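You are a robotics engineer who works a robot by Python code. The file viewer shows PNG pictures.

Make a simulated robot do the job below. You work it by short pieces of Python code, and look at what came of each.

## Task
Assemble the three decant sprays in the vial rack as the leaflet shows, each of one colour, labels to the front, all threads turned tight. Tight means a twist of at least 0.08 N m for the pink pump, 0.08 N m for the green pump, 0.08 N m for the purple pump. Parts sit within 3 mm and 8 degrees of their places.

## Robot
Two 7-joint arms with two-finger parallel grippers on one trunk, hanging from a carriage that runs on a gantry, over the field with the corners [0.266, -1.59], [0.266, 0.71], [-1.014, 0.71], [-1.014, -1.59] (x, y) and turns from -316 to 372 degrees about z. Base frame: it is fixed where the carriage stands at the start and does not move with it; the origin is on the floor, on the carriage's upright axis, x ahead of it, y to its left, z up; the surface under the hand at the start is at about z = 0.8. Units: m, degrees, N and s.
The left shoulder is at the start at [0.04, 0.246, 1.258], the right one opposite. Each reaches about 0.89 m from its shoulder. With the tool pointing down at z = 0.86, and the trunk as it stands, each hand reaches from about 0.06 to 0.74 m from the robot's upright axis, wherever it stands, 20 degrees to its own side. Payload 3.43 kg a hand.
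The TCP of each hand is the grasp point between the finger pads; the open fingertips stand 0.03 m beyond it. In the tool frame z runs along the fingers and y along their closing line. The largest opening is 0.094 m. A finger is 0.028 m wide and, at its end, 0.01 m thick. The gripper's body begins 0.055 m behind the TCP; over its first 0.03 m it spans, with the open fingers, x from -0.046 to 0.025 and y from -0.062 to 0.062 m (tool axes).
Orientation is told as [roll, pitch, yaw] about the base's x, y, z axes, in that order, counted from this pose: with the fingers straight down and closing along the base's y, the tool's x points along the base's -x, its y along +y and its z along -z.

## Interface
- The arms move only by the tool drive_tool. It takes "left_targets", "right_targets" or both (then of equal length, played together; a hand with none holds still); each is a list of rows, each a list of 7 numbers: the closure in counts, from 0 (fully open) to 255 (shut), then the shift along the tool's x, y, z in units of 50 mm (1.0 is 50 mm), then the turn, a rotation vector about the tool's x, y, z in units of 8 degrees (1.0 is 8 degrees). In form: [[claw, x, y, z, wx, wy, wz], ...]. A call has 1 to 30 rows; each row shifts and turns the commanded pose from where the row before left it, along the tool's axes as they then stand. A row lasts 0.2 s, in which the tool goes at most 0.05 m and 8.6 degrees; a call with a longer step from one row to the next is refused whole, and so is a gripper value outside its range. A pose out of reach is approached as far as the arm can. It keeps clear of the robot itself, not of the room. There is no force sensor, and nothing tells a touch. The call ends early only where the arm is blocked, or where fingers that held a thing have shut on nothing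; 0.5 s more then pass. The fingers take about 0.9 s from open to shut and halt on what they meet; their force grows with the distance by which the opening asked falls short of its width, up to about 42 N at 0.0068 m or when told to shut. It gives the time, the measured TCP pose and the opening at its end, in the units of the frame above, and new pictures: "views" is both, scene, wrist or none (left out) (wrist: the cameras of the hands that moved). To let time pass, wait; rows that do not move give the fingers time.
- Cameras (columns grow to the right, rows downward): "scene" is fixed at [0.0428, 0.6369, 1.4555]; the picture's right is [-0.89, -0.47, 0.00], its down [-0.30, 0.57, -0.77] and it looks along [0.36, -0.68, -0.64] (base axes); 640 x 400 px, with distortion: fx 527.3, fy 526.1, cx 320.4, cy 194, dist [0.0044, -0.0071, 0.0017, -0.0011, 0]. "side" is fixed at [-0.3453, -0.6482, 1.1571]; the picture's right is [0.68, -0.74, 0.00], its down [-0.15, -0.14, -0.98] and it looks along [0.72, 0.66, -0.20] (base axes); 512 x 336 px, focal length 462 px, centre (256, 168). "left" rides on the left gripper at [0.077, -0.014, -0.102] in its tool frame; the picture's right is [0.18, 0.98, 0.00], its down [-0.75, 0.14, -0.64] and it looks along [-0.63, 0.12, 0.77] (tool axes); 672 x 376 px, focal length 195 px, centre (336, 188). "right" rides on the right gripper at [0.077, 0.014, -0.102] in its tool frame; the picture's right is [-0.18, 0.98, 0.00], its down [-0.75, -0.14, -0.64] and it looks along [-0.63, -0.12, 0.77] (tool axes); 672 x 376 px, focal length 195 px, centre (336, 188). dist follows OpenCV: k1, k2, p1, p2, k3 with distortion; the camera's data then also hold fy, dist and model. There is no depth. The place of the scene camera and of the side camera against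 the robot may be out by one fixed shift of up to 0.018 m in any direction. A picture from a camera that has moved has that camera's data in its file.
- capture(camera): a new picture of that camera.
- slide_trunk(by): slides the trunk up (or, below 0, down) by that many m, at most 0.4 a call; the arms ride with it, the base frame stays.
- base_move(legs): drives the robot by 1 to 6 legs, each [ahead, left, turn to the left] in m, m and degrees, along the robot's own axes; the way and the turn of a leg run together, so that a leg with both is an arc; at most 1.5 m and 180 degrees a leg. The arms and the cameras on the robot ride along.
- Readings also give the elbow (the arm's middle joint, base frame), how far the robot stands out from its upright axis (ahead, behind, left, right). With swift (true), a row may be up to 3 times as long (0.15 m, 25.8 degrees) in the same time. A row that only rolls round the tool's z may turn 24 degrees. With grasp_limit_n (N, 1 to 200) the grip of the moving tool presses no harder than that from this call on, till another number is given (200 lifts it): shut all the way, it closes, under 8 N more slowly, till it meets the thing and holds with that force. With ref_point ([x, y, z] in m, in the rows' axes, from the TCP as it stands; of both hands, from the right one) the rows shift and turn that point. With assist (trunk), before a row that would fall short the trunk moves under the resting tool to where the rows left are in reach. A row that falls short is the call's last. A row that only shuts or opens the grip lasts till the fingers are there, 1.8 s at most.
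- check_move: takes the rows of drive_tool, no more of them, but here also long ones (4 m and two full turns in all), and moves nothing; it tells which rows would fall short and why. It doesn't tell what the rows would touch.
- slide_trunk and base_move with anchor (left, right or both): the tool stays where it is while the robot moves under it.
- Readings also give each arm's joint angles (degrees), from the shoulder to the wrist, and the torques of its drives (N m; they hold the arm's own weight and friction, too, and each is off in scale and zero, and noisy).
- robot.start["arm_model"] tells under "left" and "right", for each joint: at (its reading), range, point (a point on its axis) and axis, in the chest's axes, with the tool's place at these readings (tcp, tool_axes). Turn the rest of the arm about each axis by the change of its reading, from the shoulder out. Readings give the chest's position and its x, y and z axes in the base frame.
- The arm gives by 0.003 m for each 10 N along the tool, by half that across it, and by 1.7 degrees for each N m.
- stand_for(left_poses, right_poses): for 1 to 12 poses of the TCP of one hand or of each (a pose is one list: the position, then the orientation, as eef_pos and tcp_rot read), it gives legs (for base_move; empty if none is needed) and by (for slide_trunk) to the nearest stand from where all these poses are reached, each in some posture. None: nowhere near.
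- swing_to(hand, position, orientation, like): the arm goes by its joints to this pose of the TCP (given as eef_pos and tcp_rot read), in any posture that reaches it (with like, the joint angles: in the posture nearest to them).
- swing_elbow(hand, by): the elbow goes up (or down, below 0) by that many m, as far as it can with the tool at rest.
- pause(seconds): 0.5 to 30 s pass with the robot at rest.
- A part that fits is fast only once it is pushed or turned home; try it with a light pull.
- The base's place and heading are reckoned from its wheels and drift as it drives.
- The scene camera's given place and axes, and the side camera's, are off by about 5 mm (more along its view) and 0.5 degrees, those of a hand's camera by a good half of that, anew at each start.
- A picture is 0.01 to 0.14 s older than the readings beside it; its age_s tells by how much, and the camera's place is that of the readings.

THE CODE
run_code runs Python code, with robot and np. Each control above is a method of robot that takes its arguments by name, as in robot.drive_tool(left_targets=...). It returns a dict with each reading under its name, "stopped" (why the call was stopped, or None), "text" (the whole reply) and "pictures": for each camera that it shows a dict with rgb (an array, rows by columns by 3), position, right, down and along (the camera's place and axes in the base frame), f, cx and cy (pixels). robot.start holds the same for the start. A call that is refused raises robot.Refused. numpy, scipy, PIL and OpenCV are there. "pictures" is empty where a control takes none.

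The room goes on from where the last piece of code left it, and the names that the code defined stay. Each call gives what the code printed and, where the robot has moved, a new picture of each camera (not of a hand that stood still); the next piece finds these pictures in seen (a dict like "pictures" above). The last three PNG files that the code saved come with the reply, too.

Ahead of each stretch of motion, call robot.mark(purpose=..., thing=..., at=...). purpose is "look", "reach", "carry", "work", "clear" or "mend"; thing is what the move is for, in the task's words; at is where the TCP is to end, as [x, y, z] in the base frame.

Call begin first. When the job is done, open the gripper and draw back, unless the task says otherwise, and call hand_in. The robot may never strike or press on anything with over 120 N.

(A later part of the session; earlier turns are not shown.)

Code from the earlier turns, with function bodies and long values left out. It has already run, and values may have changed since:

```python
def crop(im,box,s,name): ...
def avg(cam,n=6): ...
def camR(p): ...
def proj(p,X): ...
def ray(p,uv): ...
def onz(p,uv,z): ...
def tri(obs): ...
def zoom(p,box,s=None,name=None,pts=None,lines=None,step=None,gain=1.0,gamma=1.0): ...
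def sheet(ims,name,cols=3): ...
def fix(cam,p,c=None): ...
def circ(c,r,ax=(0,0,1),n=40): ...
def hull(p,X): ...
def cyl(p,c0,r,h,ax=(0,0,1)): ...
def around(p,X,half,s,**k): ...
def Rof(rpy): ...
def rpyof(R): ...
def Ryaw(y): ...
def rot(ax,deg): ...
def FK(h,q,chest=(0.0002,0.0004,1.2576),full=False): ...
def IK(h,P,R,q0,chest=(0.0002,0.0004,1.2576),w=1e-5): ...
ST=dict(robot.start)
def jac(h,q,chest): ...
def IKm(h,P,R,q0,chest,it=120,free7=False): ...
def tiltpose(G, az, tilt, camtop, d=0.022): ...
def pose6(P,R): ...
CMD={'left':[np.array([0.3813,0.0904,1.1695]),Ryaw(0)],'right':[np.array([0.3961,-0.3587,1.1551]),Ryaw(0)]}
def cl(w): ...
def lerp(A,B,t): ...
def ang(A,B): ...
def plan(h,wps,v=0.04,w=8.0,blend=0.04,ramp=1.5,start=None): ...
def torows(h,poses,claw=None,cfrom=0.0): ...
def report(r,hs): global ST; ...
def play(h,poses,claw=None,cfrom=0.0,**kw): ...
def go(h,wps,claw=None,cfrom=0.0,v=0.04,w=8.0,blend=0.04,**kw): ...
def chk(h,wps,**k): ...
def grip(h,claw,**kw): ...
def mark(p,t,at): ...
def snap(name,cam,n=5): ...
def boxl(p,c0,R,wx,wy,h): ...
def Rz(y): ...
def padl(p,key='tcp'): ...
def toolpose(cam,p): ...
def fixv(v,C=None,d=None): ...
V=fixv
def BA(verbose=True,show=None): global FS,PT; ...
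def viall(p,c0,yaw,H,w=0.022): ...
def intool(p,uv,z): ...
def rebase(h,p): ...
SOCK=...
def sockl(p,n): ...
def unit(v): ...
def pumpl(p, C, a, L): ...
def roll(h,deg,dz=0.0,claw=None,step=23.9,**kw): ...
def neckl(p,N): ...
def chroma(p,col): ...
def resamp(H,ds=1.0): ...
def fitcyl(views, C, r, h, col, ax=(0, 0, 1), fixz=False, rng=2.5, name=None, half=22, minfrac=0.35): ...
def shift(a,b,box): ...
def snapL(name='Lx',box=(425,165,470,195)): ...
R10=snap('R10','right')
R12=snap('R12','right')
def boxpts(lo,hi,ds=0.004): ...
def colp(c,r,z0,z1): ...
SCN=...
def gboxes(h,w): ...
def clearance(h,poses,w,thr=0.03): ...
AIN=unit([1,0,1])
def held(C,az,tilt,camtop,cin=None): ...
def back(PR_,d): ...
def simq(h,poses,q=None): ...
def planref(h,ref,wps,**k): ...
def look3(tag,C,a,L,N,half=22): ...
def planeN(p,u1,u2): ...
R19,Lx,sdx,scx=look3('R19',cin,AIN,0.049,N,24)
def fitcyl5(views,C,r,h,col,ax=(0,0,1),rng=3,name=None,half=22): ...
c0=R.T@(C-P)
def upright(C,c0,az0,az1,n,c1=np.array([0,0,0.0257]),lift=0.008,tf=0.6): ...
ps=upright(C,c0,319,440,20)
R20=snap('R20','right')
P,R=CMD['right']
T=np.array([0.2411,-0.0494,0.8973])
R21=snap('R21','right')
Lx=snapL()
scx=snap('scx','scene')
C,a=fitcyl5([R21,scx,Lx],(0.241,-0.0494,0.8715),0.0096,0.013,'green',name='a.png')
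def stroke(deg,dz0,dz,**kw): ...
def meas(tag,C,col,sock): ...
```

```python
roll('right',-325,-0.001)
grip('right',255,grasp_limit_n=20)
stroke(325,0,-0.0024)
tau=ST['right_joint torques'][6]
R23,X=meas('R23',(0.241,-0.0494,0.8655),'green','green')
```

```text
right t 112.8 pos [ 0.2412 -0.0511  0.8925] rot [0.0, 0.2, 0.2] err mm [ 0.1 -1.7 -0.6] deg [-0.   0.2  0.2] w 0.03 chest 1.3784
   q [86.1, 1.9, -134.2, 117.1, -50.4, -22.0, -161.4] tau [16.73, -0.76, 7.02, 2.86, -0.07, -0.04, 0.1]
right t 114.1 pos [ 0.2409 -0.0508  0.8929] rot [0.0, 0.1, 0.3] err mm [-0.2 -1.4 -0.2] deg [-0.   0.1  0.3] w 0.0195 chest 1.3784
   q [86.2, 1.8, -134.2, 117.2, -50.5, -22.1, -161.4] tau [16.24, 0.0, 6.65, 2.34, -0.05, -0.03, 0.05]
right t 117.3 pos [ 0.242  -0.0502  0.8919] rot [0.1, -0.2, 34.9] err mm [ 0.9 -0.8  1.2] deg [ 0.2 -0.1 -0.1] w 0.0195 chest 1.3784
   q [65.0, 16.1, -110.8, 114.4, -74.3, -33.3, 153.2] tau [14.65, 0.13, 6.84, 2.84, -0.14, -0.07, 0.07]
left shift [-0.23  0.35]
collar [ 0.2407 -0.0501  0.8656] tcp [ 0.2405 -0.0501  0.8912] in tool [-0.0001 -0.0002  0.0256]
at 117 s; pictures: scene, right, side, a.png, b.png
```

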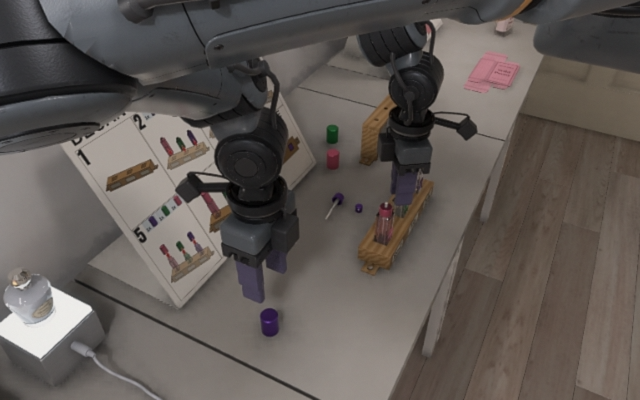

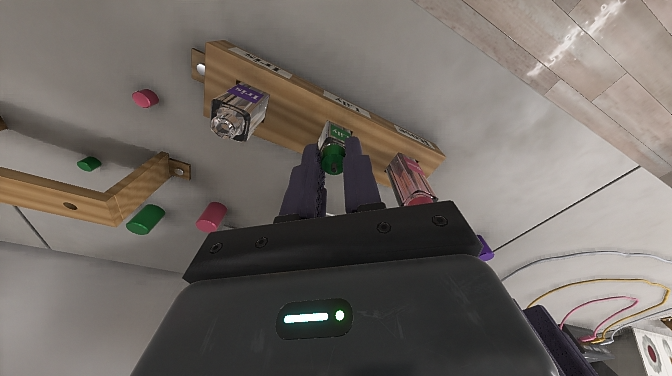

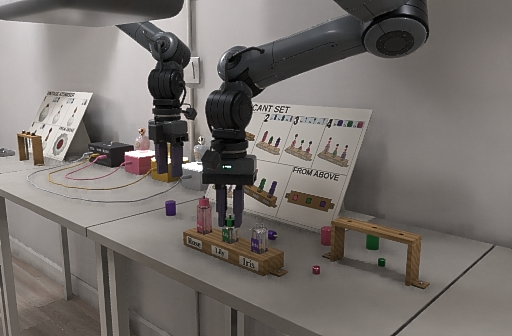

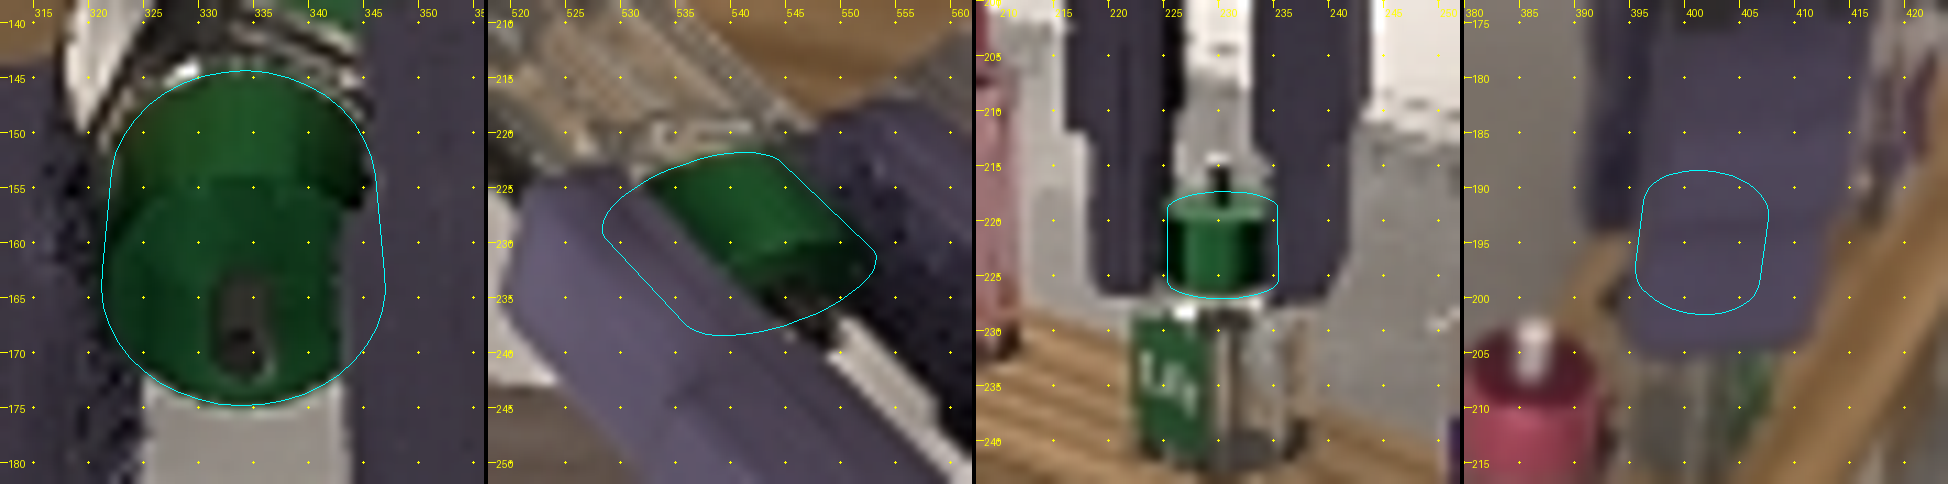

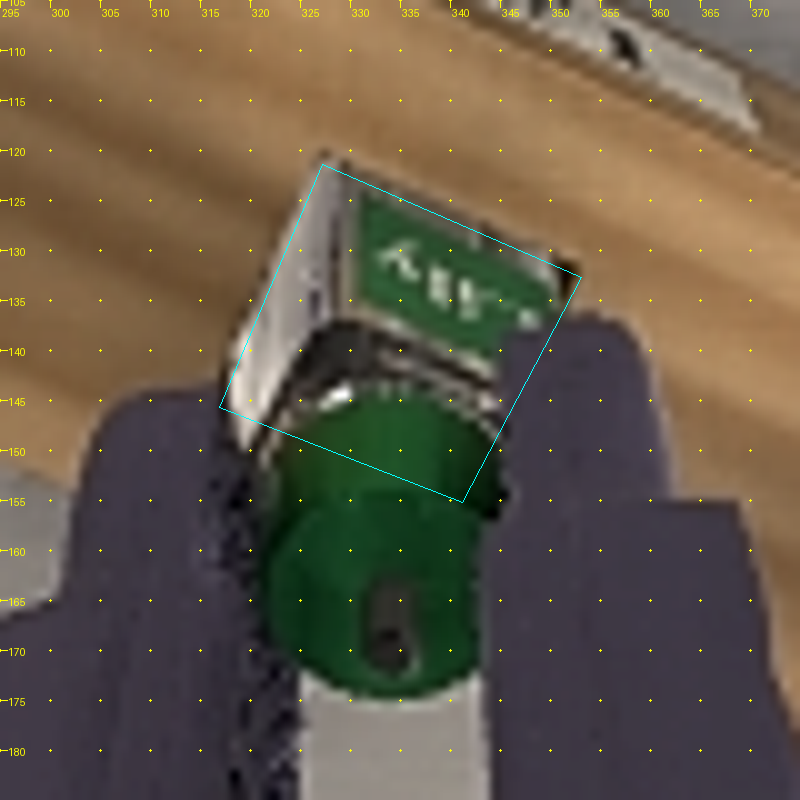

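```python
def inhand(p,X,col):
    P,R=p['tcp'];return R.T@(fitcyl([p],P+R@[0,0,0.0255],0.0096,0.013,col,fixz=True,rng=4)-P)
def tighten(col,first,dz):
    stroke(first,0,dz);c0=None
    for k in range(4):
        c=inhand(snap('t','right',3),None,col);print('   in hand',c.round(4))
        if ST['right_joint torques'][6]>0.18 or (c0 is not None and abs(c[0]-c0[0])>0.001) or ST['right_joint angles'][6]>125 or k==3: break
        c0=c;stroke(36,0,-0.0001)
grip('right',cl(0.030))
roll('right',-325,-0.0003)
grip('right',255,grasp_limit_n=20)
print(inhand(snap('t','right',3),None,'green'))
tighten('green',165,-0.0014)
R24,X=meas('R24',(0.241,-0.0494,0.8645),'green','green')
```

```text
right t 118.1 pos [ 0.2405 -0.0489  0.8897] rot [0.1, 0.1, 34.8] err mm [-0.6  0.5 -1. ] deg [ 0.   0.1 -0.2] w 0.0294 chest 1.3784
   q [64.8, 16.2, -110.8, 114.2, -74.2, -33.3, 153.0] tau [15.09, -0.44, 6.95, 3.37, 0.05, -0.13, 0.0]
right t 121.4 pos [ 0.2401 -0.049   0.8897] rot [-0.2, 0.0, 0.1] err mm [-1.   0.4 -0.7] deg [-0.2 -0.   0.1] w 0.0294 chest 1.378
   q [86.4, 1.0, -135.0, 116.8, -49.6, -21.9, -160.9] tau [15.71, 0.49, 6.34, 2.04, 0.08, 0.02, 0.02]
right t 122.9 pos [ 0.242 -0.05   0.891] rot [-0.1, 0.0, 0.1] err mm [ 0.9 -0.6  0.6] deg [-0.1 -0.   0.1] w 0.0193 chest 1.3781
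   q [86.4, 1.1, -135.0, 116.8, -49.5, -21.8, -161.0] tau [15.6, 0.28, 6.19, 2.1, -0.16, -0.09, 0.03]
[-0.0008 -0.0001  0.0255]
right t 124.8 pos [ 0.241  -0.0506  0.8899] rot [0.0, 0.2, -164.8] err mm [-0.1 -1.2  0.9] deg [ 0.1 -0.2  0.2] w 0.0193 chest 1.3788
   q [67.3, 14.9, -113.8, 114.6, -71.5, -32.2, -6.1] tau [13.63, -0.77, 5.78, 2.74, -0.14, 0.14, 0.21]
   in hand [-0.0004 -0.      0.0255]
left shift [-0.53  0.54]
collar [ 0.2406 -0.0502  0.8642] tcp [ 0.2406 -0.0503  0.8892] in tool [-0.0001  0.      0.025 ]
at 125 s; pictures: scene, right, side, a.png, b.png
```

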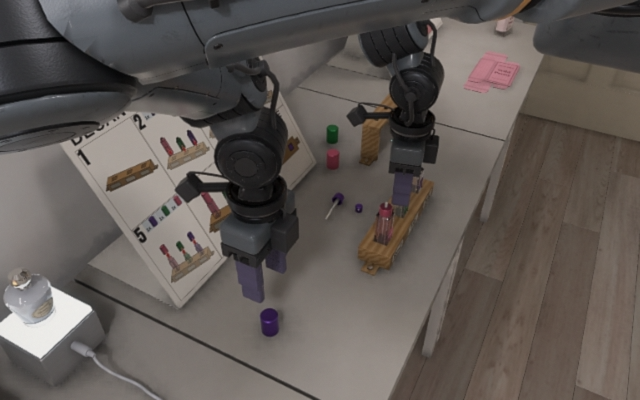

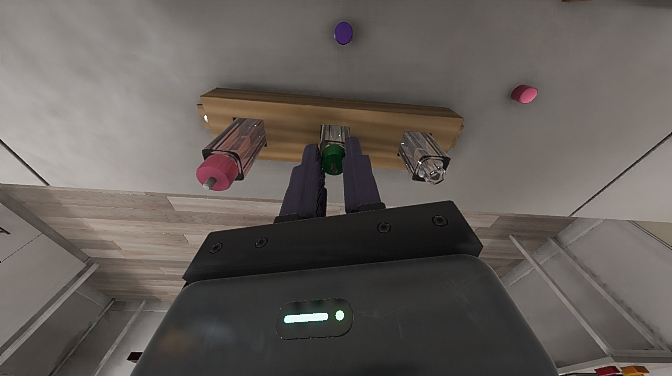

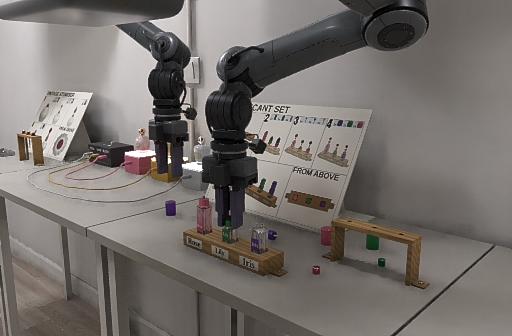

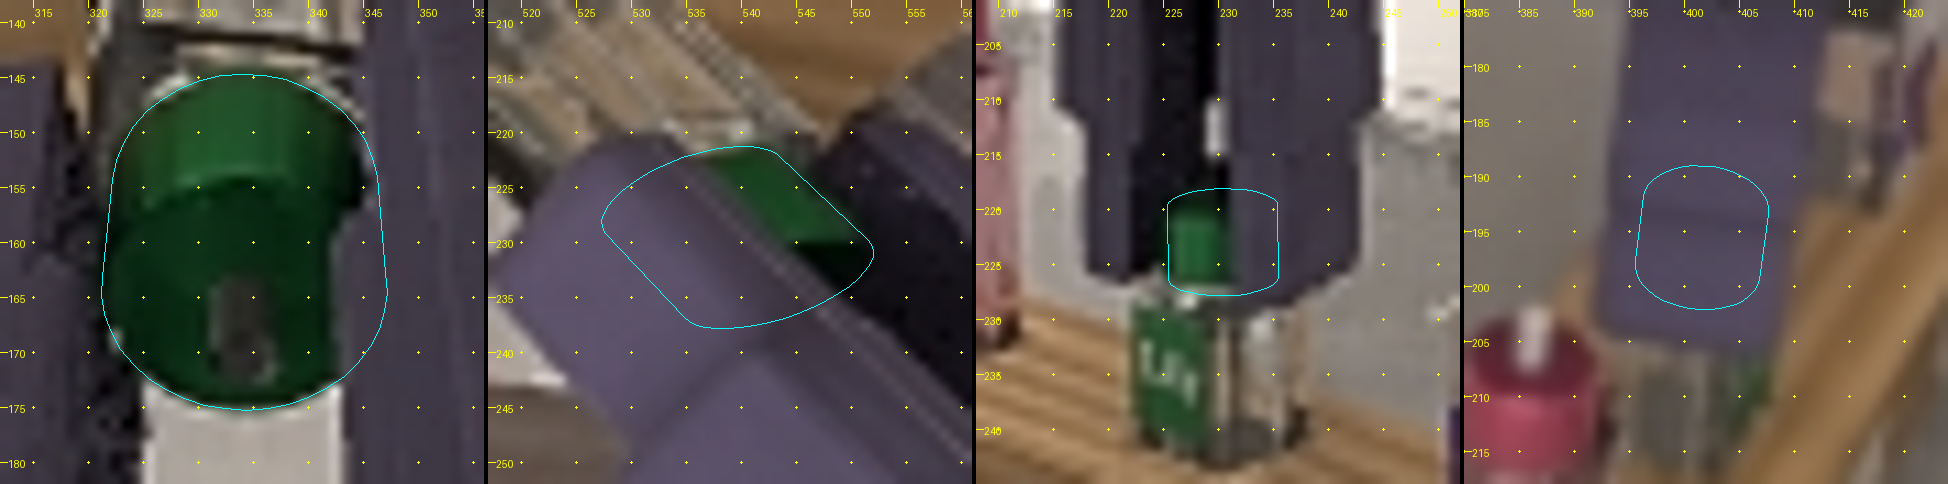

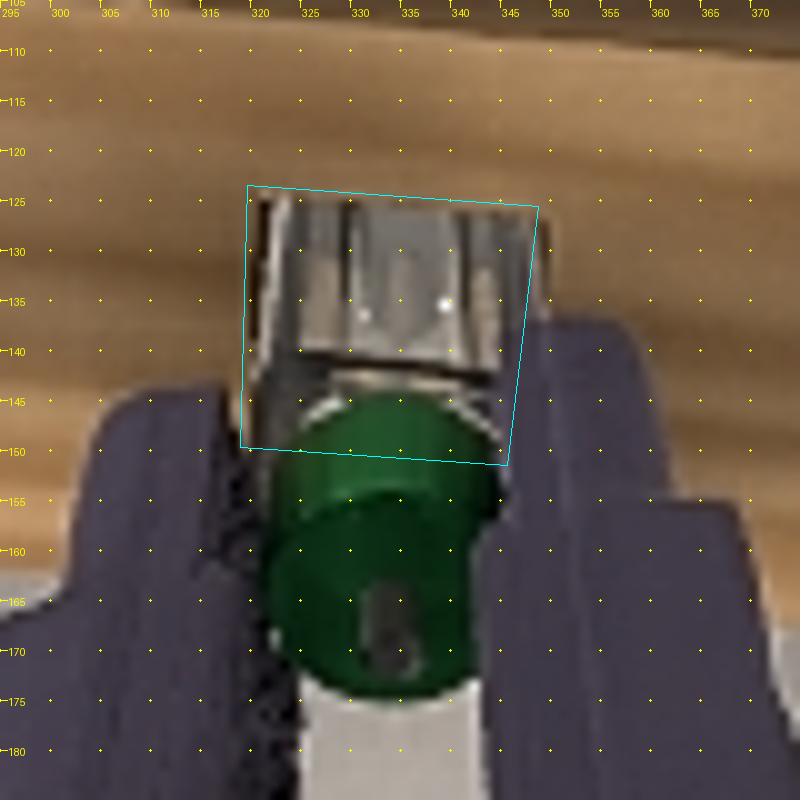

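```python
roll('right',14,0,step=7)
R25=snap('R25','right');print(inhand(R25,None,'green'))
SCN['greenv']=np.r_[colp(SOCK['green'],0.0115,0.828,0.857),colp(SOCK['green'],0.008,0.85,0.878)]
a=unit((PT['ptip']-PT['pcollar'])*[1,1,0]);azp=np.degrees(np.arctan2(-a[1],-a[0]));print(azp,PT['pcollar'],fitcyl([R20,R21,R10,R12,V('L11')],PT['pcollar'],0.0096,0.013,'purple',ax=a))
cmd_true=R25['tcp'][0].copy();print(cmd_true,CMD['right'][0])
CIN=np.array([-0.0077,0,0.0252])
PP=held(PT['pcollar'],azp,45,True)
wp=[(CMD['right'][0]+[0,0,0.06],CMD['right'][1]),(back(PP,0.05)[0]+[0,0,0.03],PP[1]),back(PP,0.02)]
ps=plan('right',wp,v=0.022,w=6,ramp=2.5,blend=0.025);clearance('right',ps+[PP],0.030,0.04);q=simq('right',ps)
chk('right',wp+[PP])
tip=CIN+AIN*0.062;N=PT['neckV'];T0=PP[0]+PP[1]@tip
for az in (45,-45,-135):
    RI=tiltpose(N,az,45,False)[1]
    p2=[(p-r@tip,r) for p,r in plan('right',[(T0+[0,0,0.07],PP[1]),(N+[0,0,0.035],RI),(N+[0,0,0.005],RI),(N+[0,0,-0.055],RI)],v=0.025,w=7.5,ramp=3,blend=0.015,start=(T0,PP[1]))]
    print(az);clearance('right',p2,0.0198);simq('right',p2,q)
```

```text
right t 125.6 pos [ 0.2411 -0.0508  0.8898] rot [-0.3, 0.1, -178.8] err mm [ 0.  -1.4  0.8] deg [ 0.3 -0.1  0.2] w 0.0193 chest 1.3769
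   q [67.7, 15.1, -114.0, 114.9, -71.2, -32.0, 7.8] tau [14.1, 0.71, 5.79, 2.27, -0.15, -0.22, 0.3]
[-0.0003 -0.0001  0.0255]
-85.06944619695476 [ 0.3598 -0.0524  0.8084] [ 0.3582 -0.0509  0.8101]
[ 0.2408 -0.0506  0.8892] [ 0.2411 -0.0494  0.889 ]
24 rows; clearance mm {'table': (1.6, 'tip+', 23), 'rack': (37.5, 'tip+', 0), 'stand': (18.8, 'bulge', 22), 'pinkv': (30.9, 'fing-', 0), 'greenv': (6.7, 'tip-', 0), 'purplev': (35.2, 'fing+', 0), 'pinkcap': (22.4, 'bulge', 23), 'purplehead': (10.3, 'tip-', 23)}
q [  57.   42. -109.   94.  -21.    9. -143.] margins [16, 17, 18, 19, 18, 18, 18, 18, 18, 19, 19, 20, 22, 24, 26, 28, 31, 34, 37, 32, 29, 29, 29]
17 every row is in reach
45
22 rows; clearance mm {'table': (8.0, 'tip+', 0), 'stand': (25.9, 'wrist', 0), 'greenv': (24.5, 'fing-', 21), 'purplev': (1.0, 'tip+', 21), 'pinkcap': (24.6, 'bulge', 0), 'purplehead': (15.9, 'tip-', 0)}
q [  81.   -9. -137.   85.  -75.   29.  -45.] margins [29, 30, 31, 35, 34, 31, 28, 26, 23, 19, 18, 17, 17, 17, 16, 15, 14, 12, 11, 11, 10, 9]
-45
29 rows; clearance mm {'table': (8.0, 'tip+', 0), 'stand': (2.7, 'cam', 28), 'purplev': (1.4, 'tip+', 28), 'pinkcap': (24.6, 'bulge', 0), 'purplehead': (15.9, 'tip-', 0)}
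q [  65.   47. -109.  104.  -50.   19.    7.] margins [29, 30, 31, 36, 37, 34, 32, 30, 28, 27, 25, 24, 24, 23, 23, 22, 22, 23, 23, 23, 24, 24, 25, 26, 29, 31, 32, 33, 34]
-135
28 rows; clearance mm {'table': (8.0, 'tip+', 0), 'stand': (25.9, 'wrist', 0), 'purplev': (1.0, 'tip-', 27), 'pinkcap': (24.6, 'bulge', 0), 'purplehead': (15.9, 'tip-', 0)}
q [  58.   49. -152.  128.   54.  -35. -320.] margins [29, 30, 31, 31, 26, 21, 16, 11, 7, 3, -2, -6, -10, -15, -20, -30, -41, -56, -73, -94, -115, -135, -151, -157, -154, -151, -149, -148]
at 126 s; pictures: scene, right, side
```

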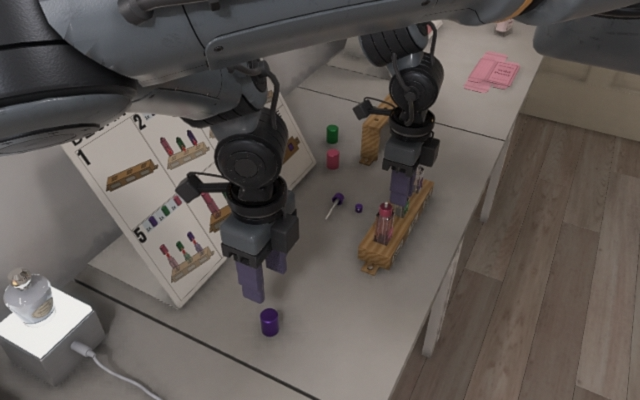

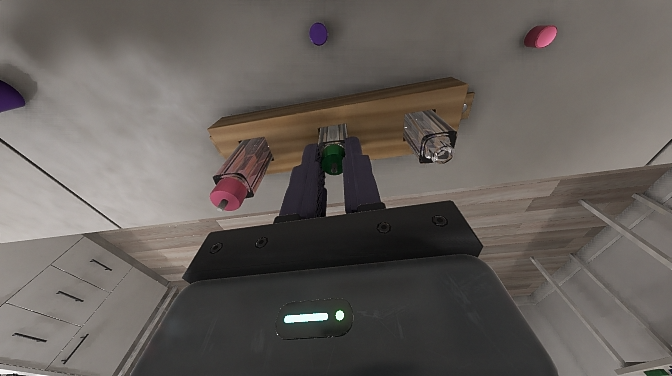

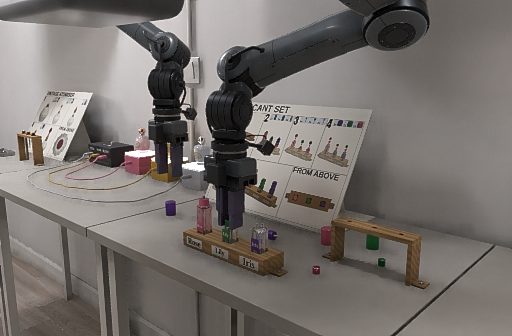

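```python
CIN=np.array([-0.0058,0,0.0270]);CMD['right'][0]=np.array([0.241,-0.0497,0.889])
PP=held(PT['pcollar'],azp,45,True)
wp=[(CMD['right'][0]+[0,0,0.06],CMD['right'][1]),(back(PP,0.05)[0]+[0,0,0.03],PP[1]),back(PP,0.02)]
mark('clear','green pump',wp[0][0])
grip('right',cl(0.030))
mark('reach','purple pump',PP[0])
play('right',plan('right',wp,v=0.022,w=7,ramp=2.5,blend=0.025))
R26=snap('R26','right');p=R26;P,R=p['tcp'];Cp=fitcyl([p],PT['pcollar'],0.0096,0.013,'purple',ax=a,fixz=True,rng=4);print(P,Cp,R.T@(Cp-P),R.T@a)
sheet([zoom(p,(285,70,385,185),8,gain=1.5,lines=l) for l in(None,pumpl(p,Cp,a,0.062)+padl(p))],'a.png',2)
Lx=snapL();sdx=snap('sdx','side')
for q in(sdx,Lx): q['tcp']=p['tcp'];q['w']=p['w']
sheet([around(q,P+R@[0,0,0.03],30,12,gain=1.4,lines=padl(q)) for q in(sdx,Lx)],'b.png',2)
```

```text
right t 126.7 pos [ 0.2407 -0.0506  0.8886] rot [-0.3, 0.1, -178.9] err mm [-0.3 -0.9 -0.4] deg [ 0.3 -0.1  0.1] w 0.0303 chest 1.3769
   q [67.5, 15.2, -114.1, 114.7, -70.9, -32.1, 7.5] tau [16.03, -1.41, 7.43, 3.69, 0.07, -0.07, 0.01]
right t 131.3 pos [ 0.3621 -0.0821  0.8442] rot [-0.1, 45.1, -85.2] err mm [-0.2 -0.7 -1.5] deg [ 0.1  0.1 -0.1] w 0.0303 chest 1.3778
   q [67.2, 38.6, -125.6, 94.4, -8.8, 11.4, -135.6] tau [17.11, 2.51, 7.4, 3.09, 1.14, 0.4, 0.1]
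[ 0.3615 -0.0814  0.8447] [ 0.359  -0.0511  0.8084] [-0.0043  0.0002  0.0471] [ 0.7055 -0.0008  0.7088]
left shift [-0.22  0.42]
at 131 s; pictures: scene, right, side, a.png, b.png
```

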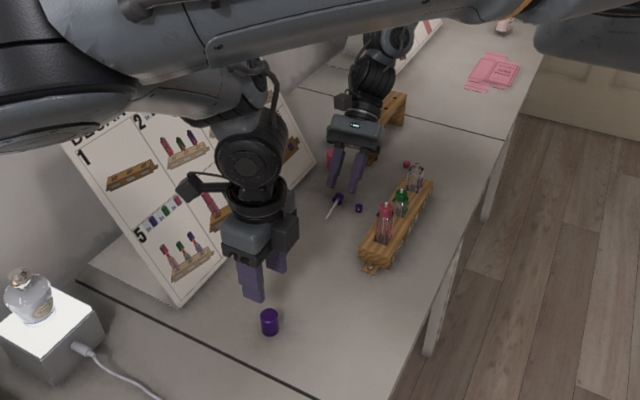

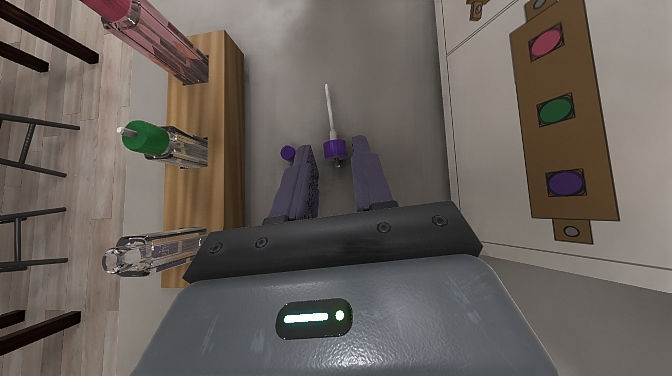

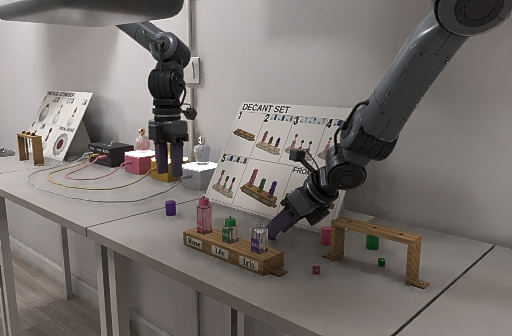

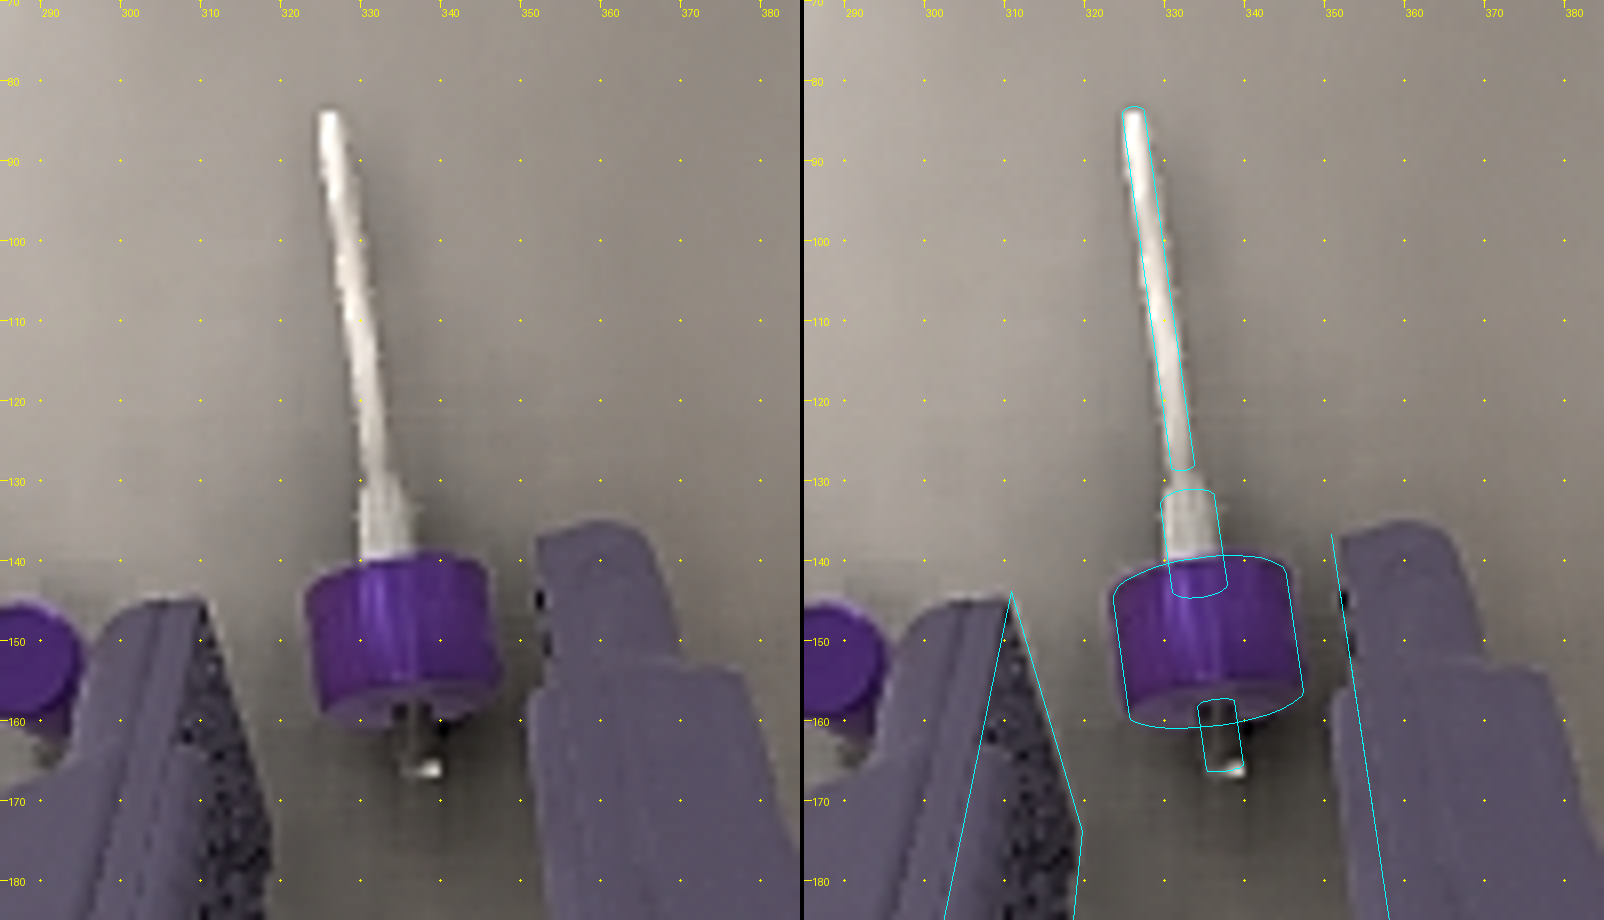

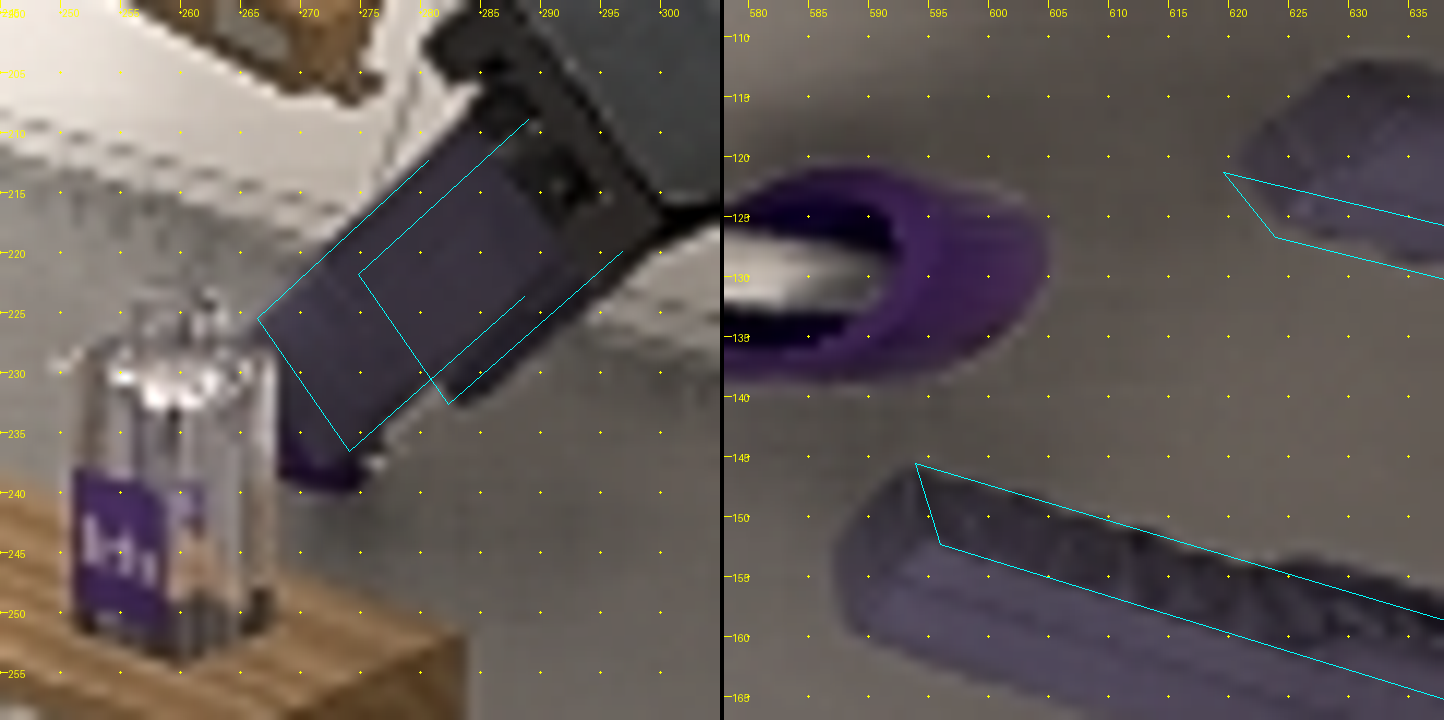

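```python
rebase('right',R26)
PP=held(Cp,azp,45,True)
go('right',[PP],v=0.007)
R27=snap('R27','right');P,R=R27['tcp'];c=R.T@(fitcyl([R27],Cp,0.0096,0.013,'purple',ax=a,fixz=True)-P);print(P,c)
if np.abs(c-CIN).max()<0.0015:
    grip('right',255,grasp_limit_n=25)
R28=snap('R28','right');p=R28;P,R=p['tcp']
cin=R.T@(fitcyl([p],Cp,0.0096,0.013,'purple',ax=a,fixz=True)-P);print(P,cin)
sheet([zoom(p,(285,75,385,190),8,gain=1.5,lines=l) for l in(None,pumpl(p,P+R@cin,R@AIN,0.062)+padl(p))],'a.png',2)
```

```text
right t 132.7 pos [ 0.3607 -0.0675  0.8317] rot [-0.2, 45.0, -85.3] err mm [ 0.4 -1.5  0.1] deg [-0.   0.1 -0.1] w 0.0303 chest 1.3778
   q [65.1, 35.8, -125.0, 91.9, -8.0, 10.7, -135.2] tau [16.75, 1.63, 7.32, 3.05, 1.11, 0.39, 0.09]
[ 0.3604 -0.0669  0.8313] [-0.0054 -0.0003  0.027 ]
right t 133.9 pos [ 0.3606 -0.0674  0.8316] rot [-0.2, 45.0, -85.3] err mm [ 0.3 -1.4  0. ] deg [-0.   0.1 -0.1] w 0.0196 chest 1.3778
   q [65.1, 35.8, -125.0, 91.9, -8.0, 10.6, -135.2] tau [17.14, 1.91, 7.21, 2.82, 1.18, 0.46, 0.06]
[ 0.3603 -0.0668  0.8313] [-0.0057 -0.0003  0.0266]
at 134 s; pictures: scene, right, side, a.png
```

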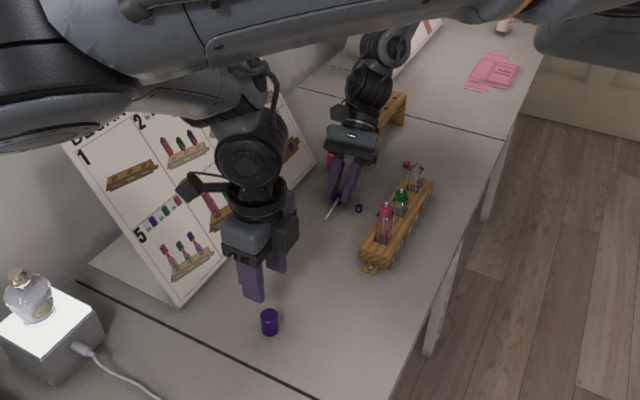

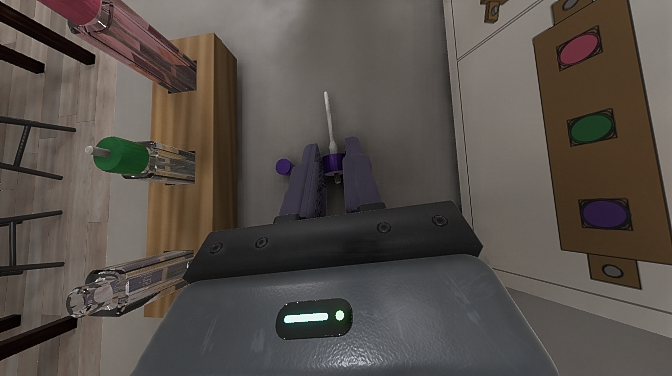

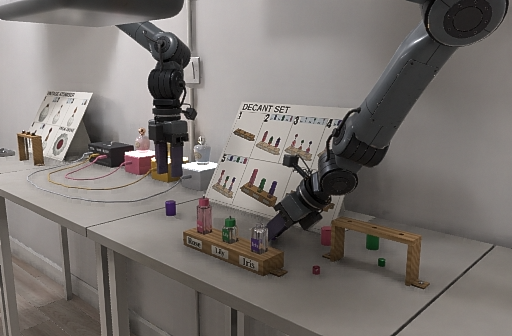

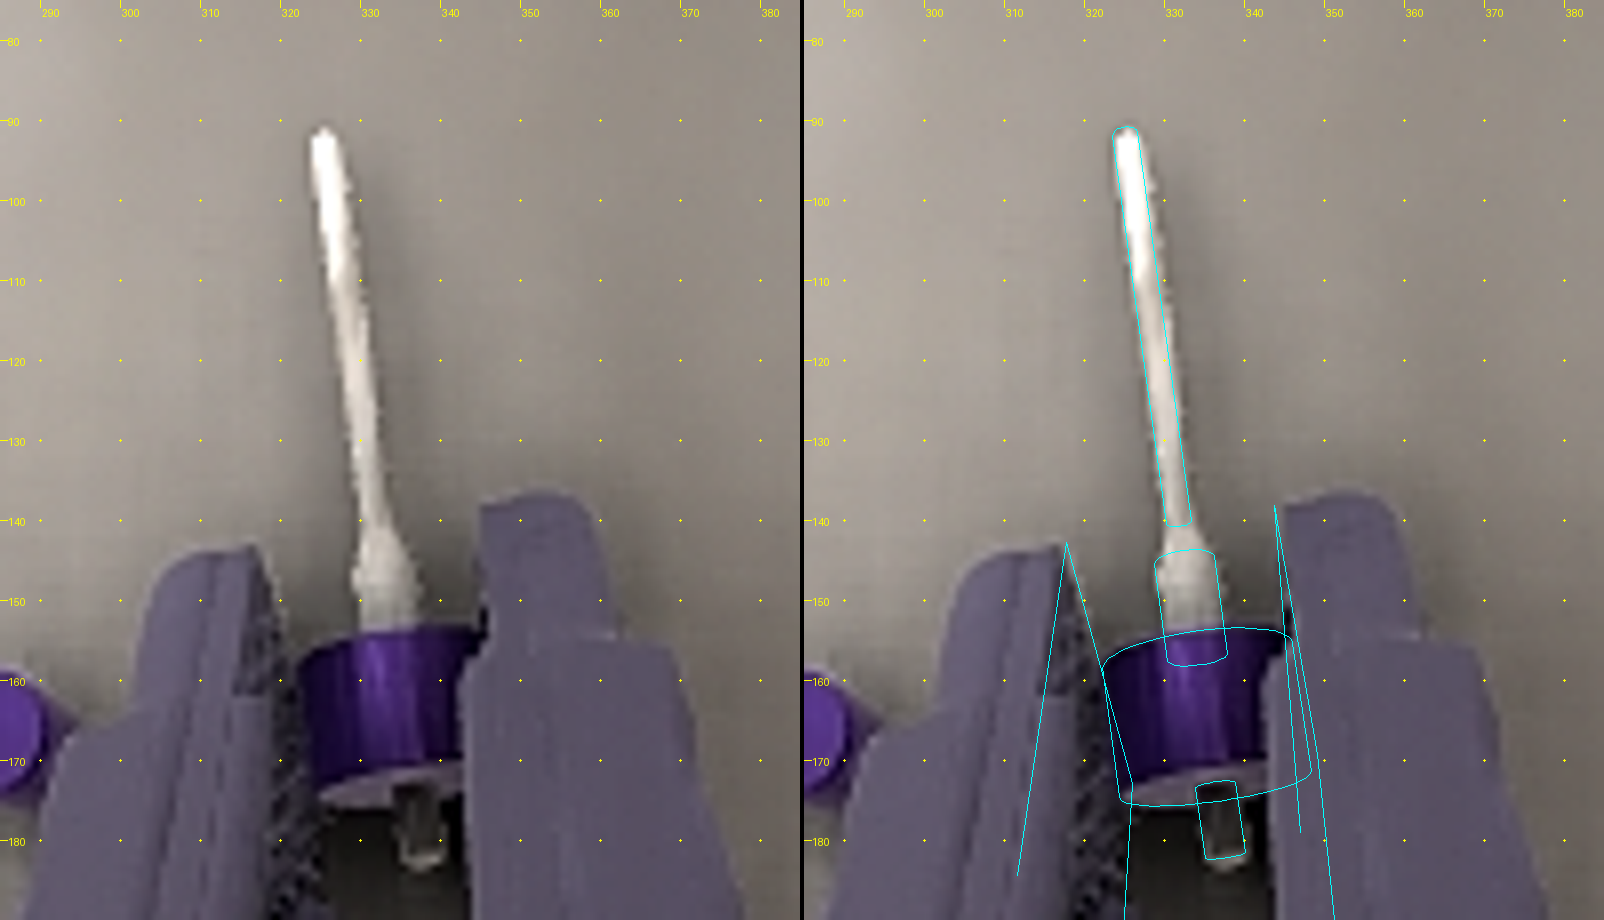

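```python
rebase('right',R28)
tip=cin+AIN*0.0615;P,R=CMD['right'];T0=P+R@tip;N=PT['neckV'];RI=tiltpose(N,45,45,False)[1]
ps=planref('right',tip,[(T0+[0,0,0.08],R),(N+[0,0,0.035],RI),(N+[0,0,0.006],RI)],v=0.025,w=7.5,ramp=3,blend=0.015)
clearance('right',ps,0.0198)
txt=robot.check_move(right_targets=torows('right',ps+[(ps[-1][0]-[0,0,0.063],RI)]))['text'];print(txt)
assert 'every row' in txt
mark('carry','purple pump',N+[0,0,0.005]-RI@cin)
play('right',ps)
R29,Lx,sdx,scx=look3('R29',cin,AIN,0.0615,N,24)
```

```text
20 rows; clearance mm {'table': (7.6, 'tip+', 0), 'stand': (24.2, 'wrist', 0), 'pinkcap': (24.6, 'bulge', 0), 'purplehead': (15.3, 'tip-', 0)}
every row is in reach
right t 138.3 pos [ 0.2582 -0.1071  0.962 ] rot [-0.1, -45.2, -135.0] err mm [0.5 0.8 0.5] deg [-0.1  0.2 -0.1] w 0.0195 chest 1.3761
   q [92.5, -8.3, -135.2, 97.2, -71.2, 34.8, -39.5] tau [18.2, 1.24, 5.84, 0.04, -0.92, 0.43, 0.04]
left shift [-0.28  0.45]
tcp [ 0.2572 -0.1077  0.9615] collar [ 0.2408 -0.1237  0.9468] tip [ 0.2406 -0.1238  0.8853] neck [ 0.2413 -0.1238  0.8792]
at 138 s; pictures: scene, right, side, a.png
```

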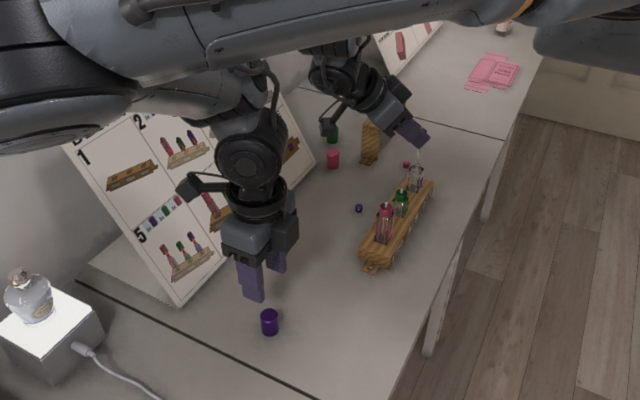

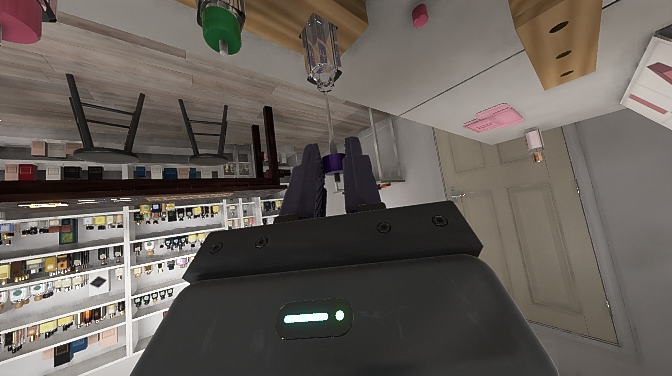

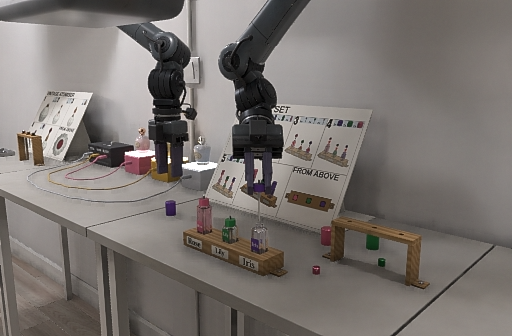

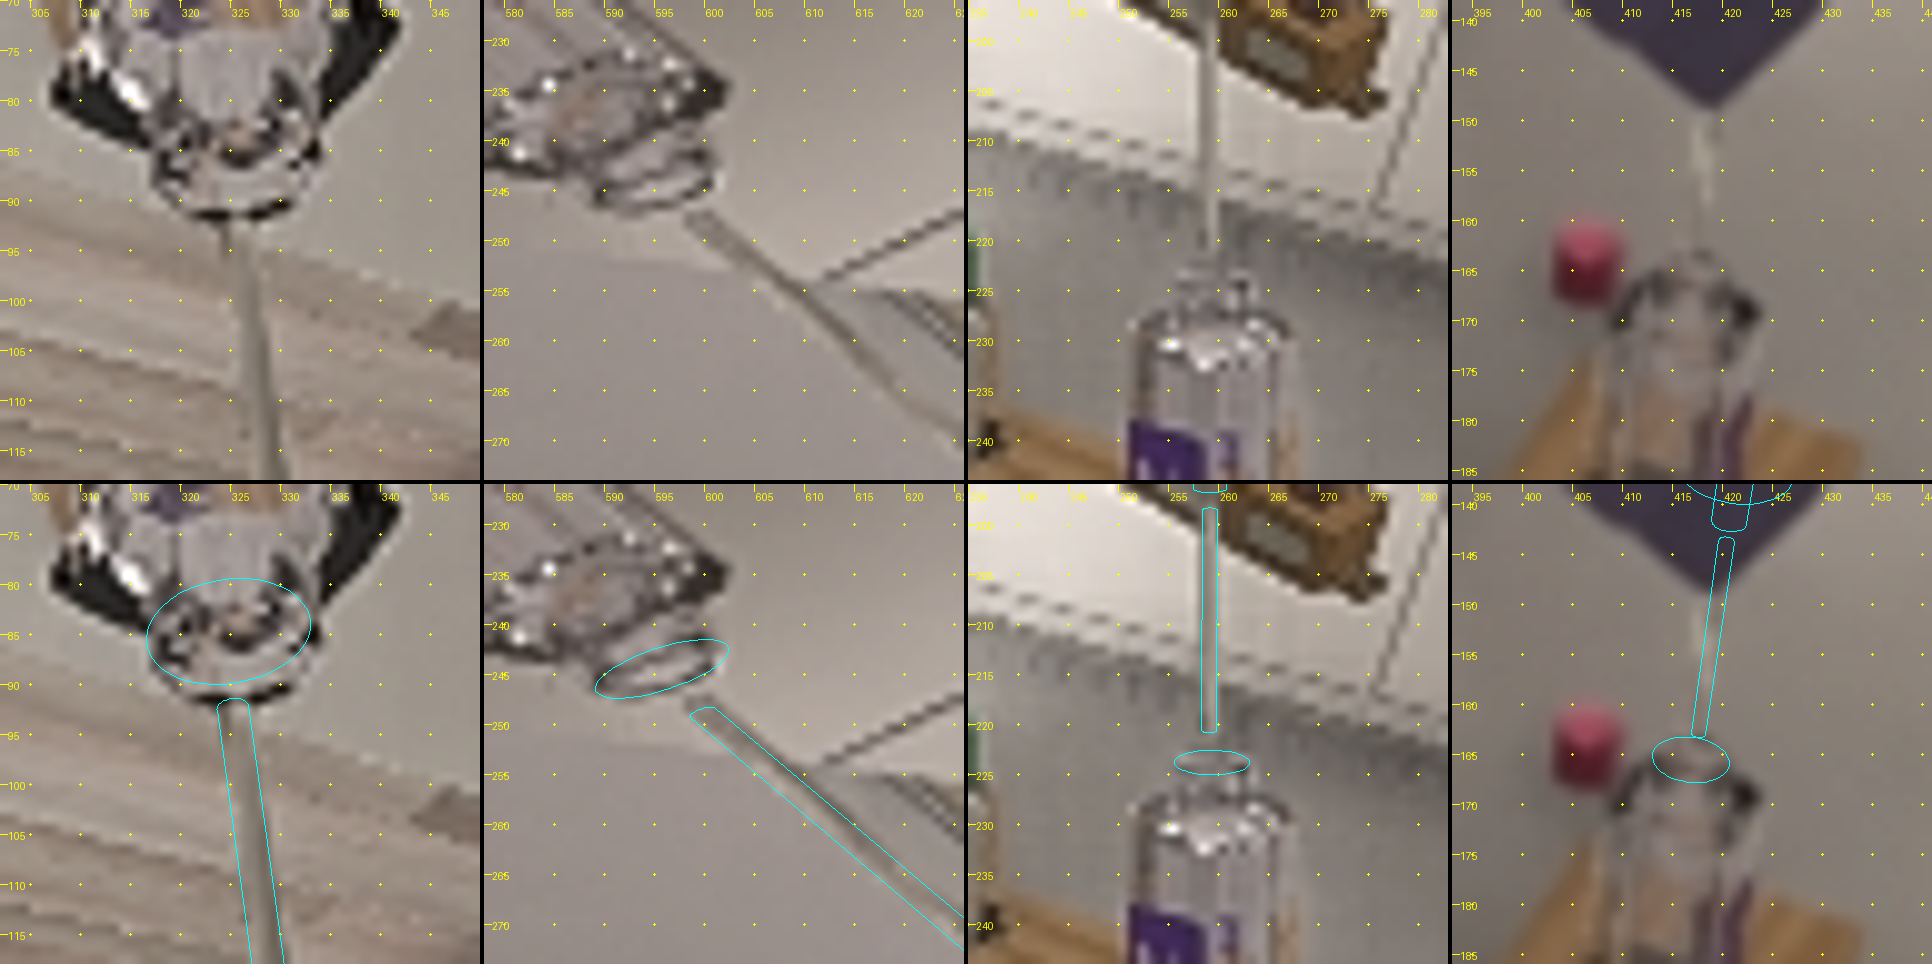

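```python
P,R=CMD['right']
go('right',[(P+[-0.0001,-0.0005,-0.0583],R)],v=0.011)
R30,Lx,sdx,scx=look3('R30',cin,AIN,0.0615,N,24)
print(fitcyl([R30,sdx,Lx],N+[0,0,0.0085],0.0096,0.013,'purple',name='b.png'))
```

```text
right t 140.0 pos [ 0.2583 -0.1094  0.9027] rot [-0.1, -45.0, -135.1] err mm [ 0.7 -1.  -0.5] deg [ 0.1  0.  -0.2] w 0.0195 chest 1.3777
   q [83.3, -10.2, -138.4, 86.9, -72.0, 30.8, -44.0] tau [18.14, -0.13, 5.86, 0.23, -1.02, 0.34, 0.11]
left shift [-0.25  0.35]
tcp [ 0.2577 -0.1085  0.9031] collar [ 0.2413 -0.1244  0.8883] tip [ 0.2412 -0.1244  0.8268] neck [ 0.2413 -0.1238  0.8792]
[ 0.2426 -0.1236  0.8885]
at 140 s; pictures: scene, right, side, a.png, b.png
```

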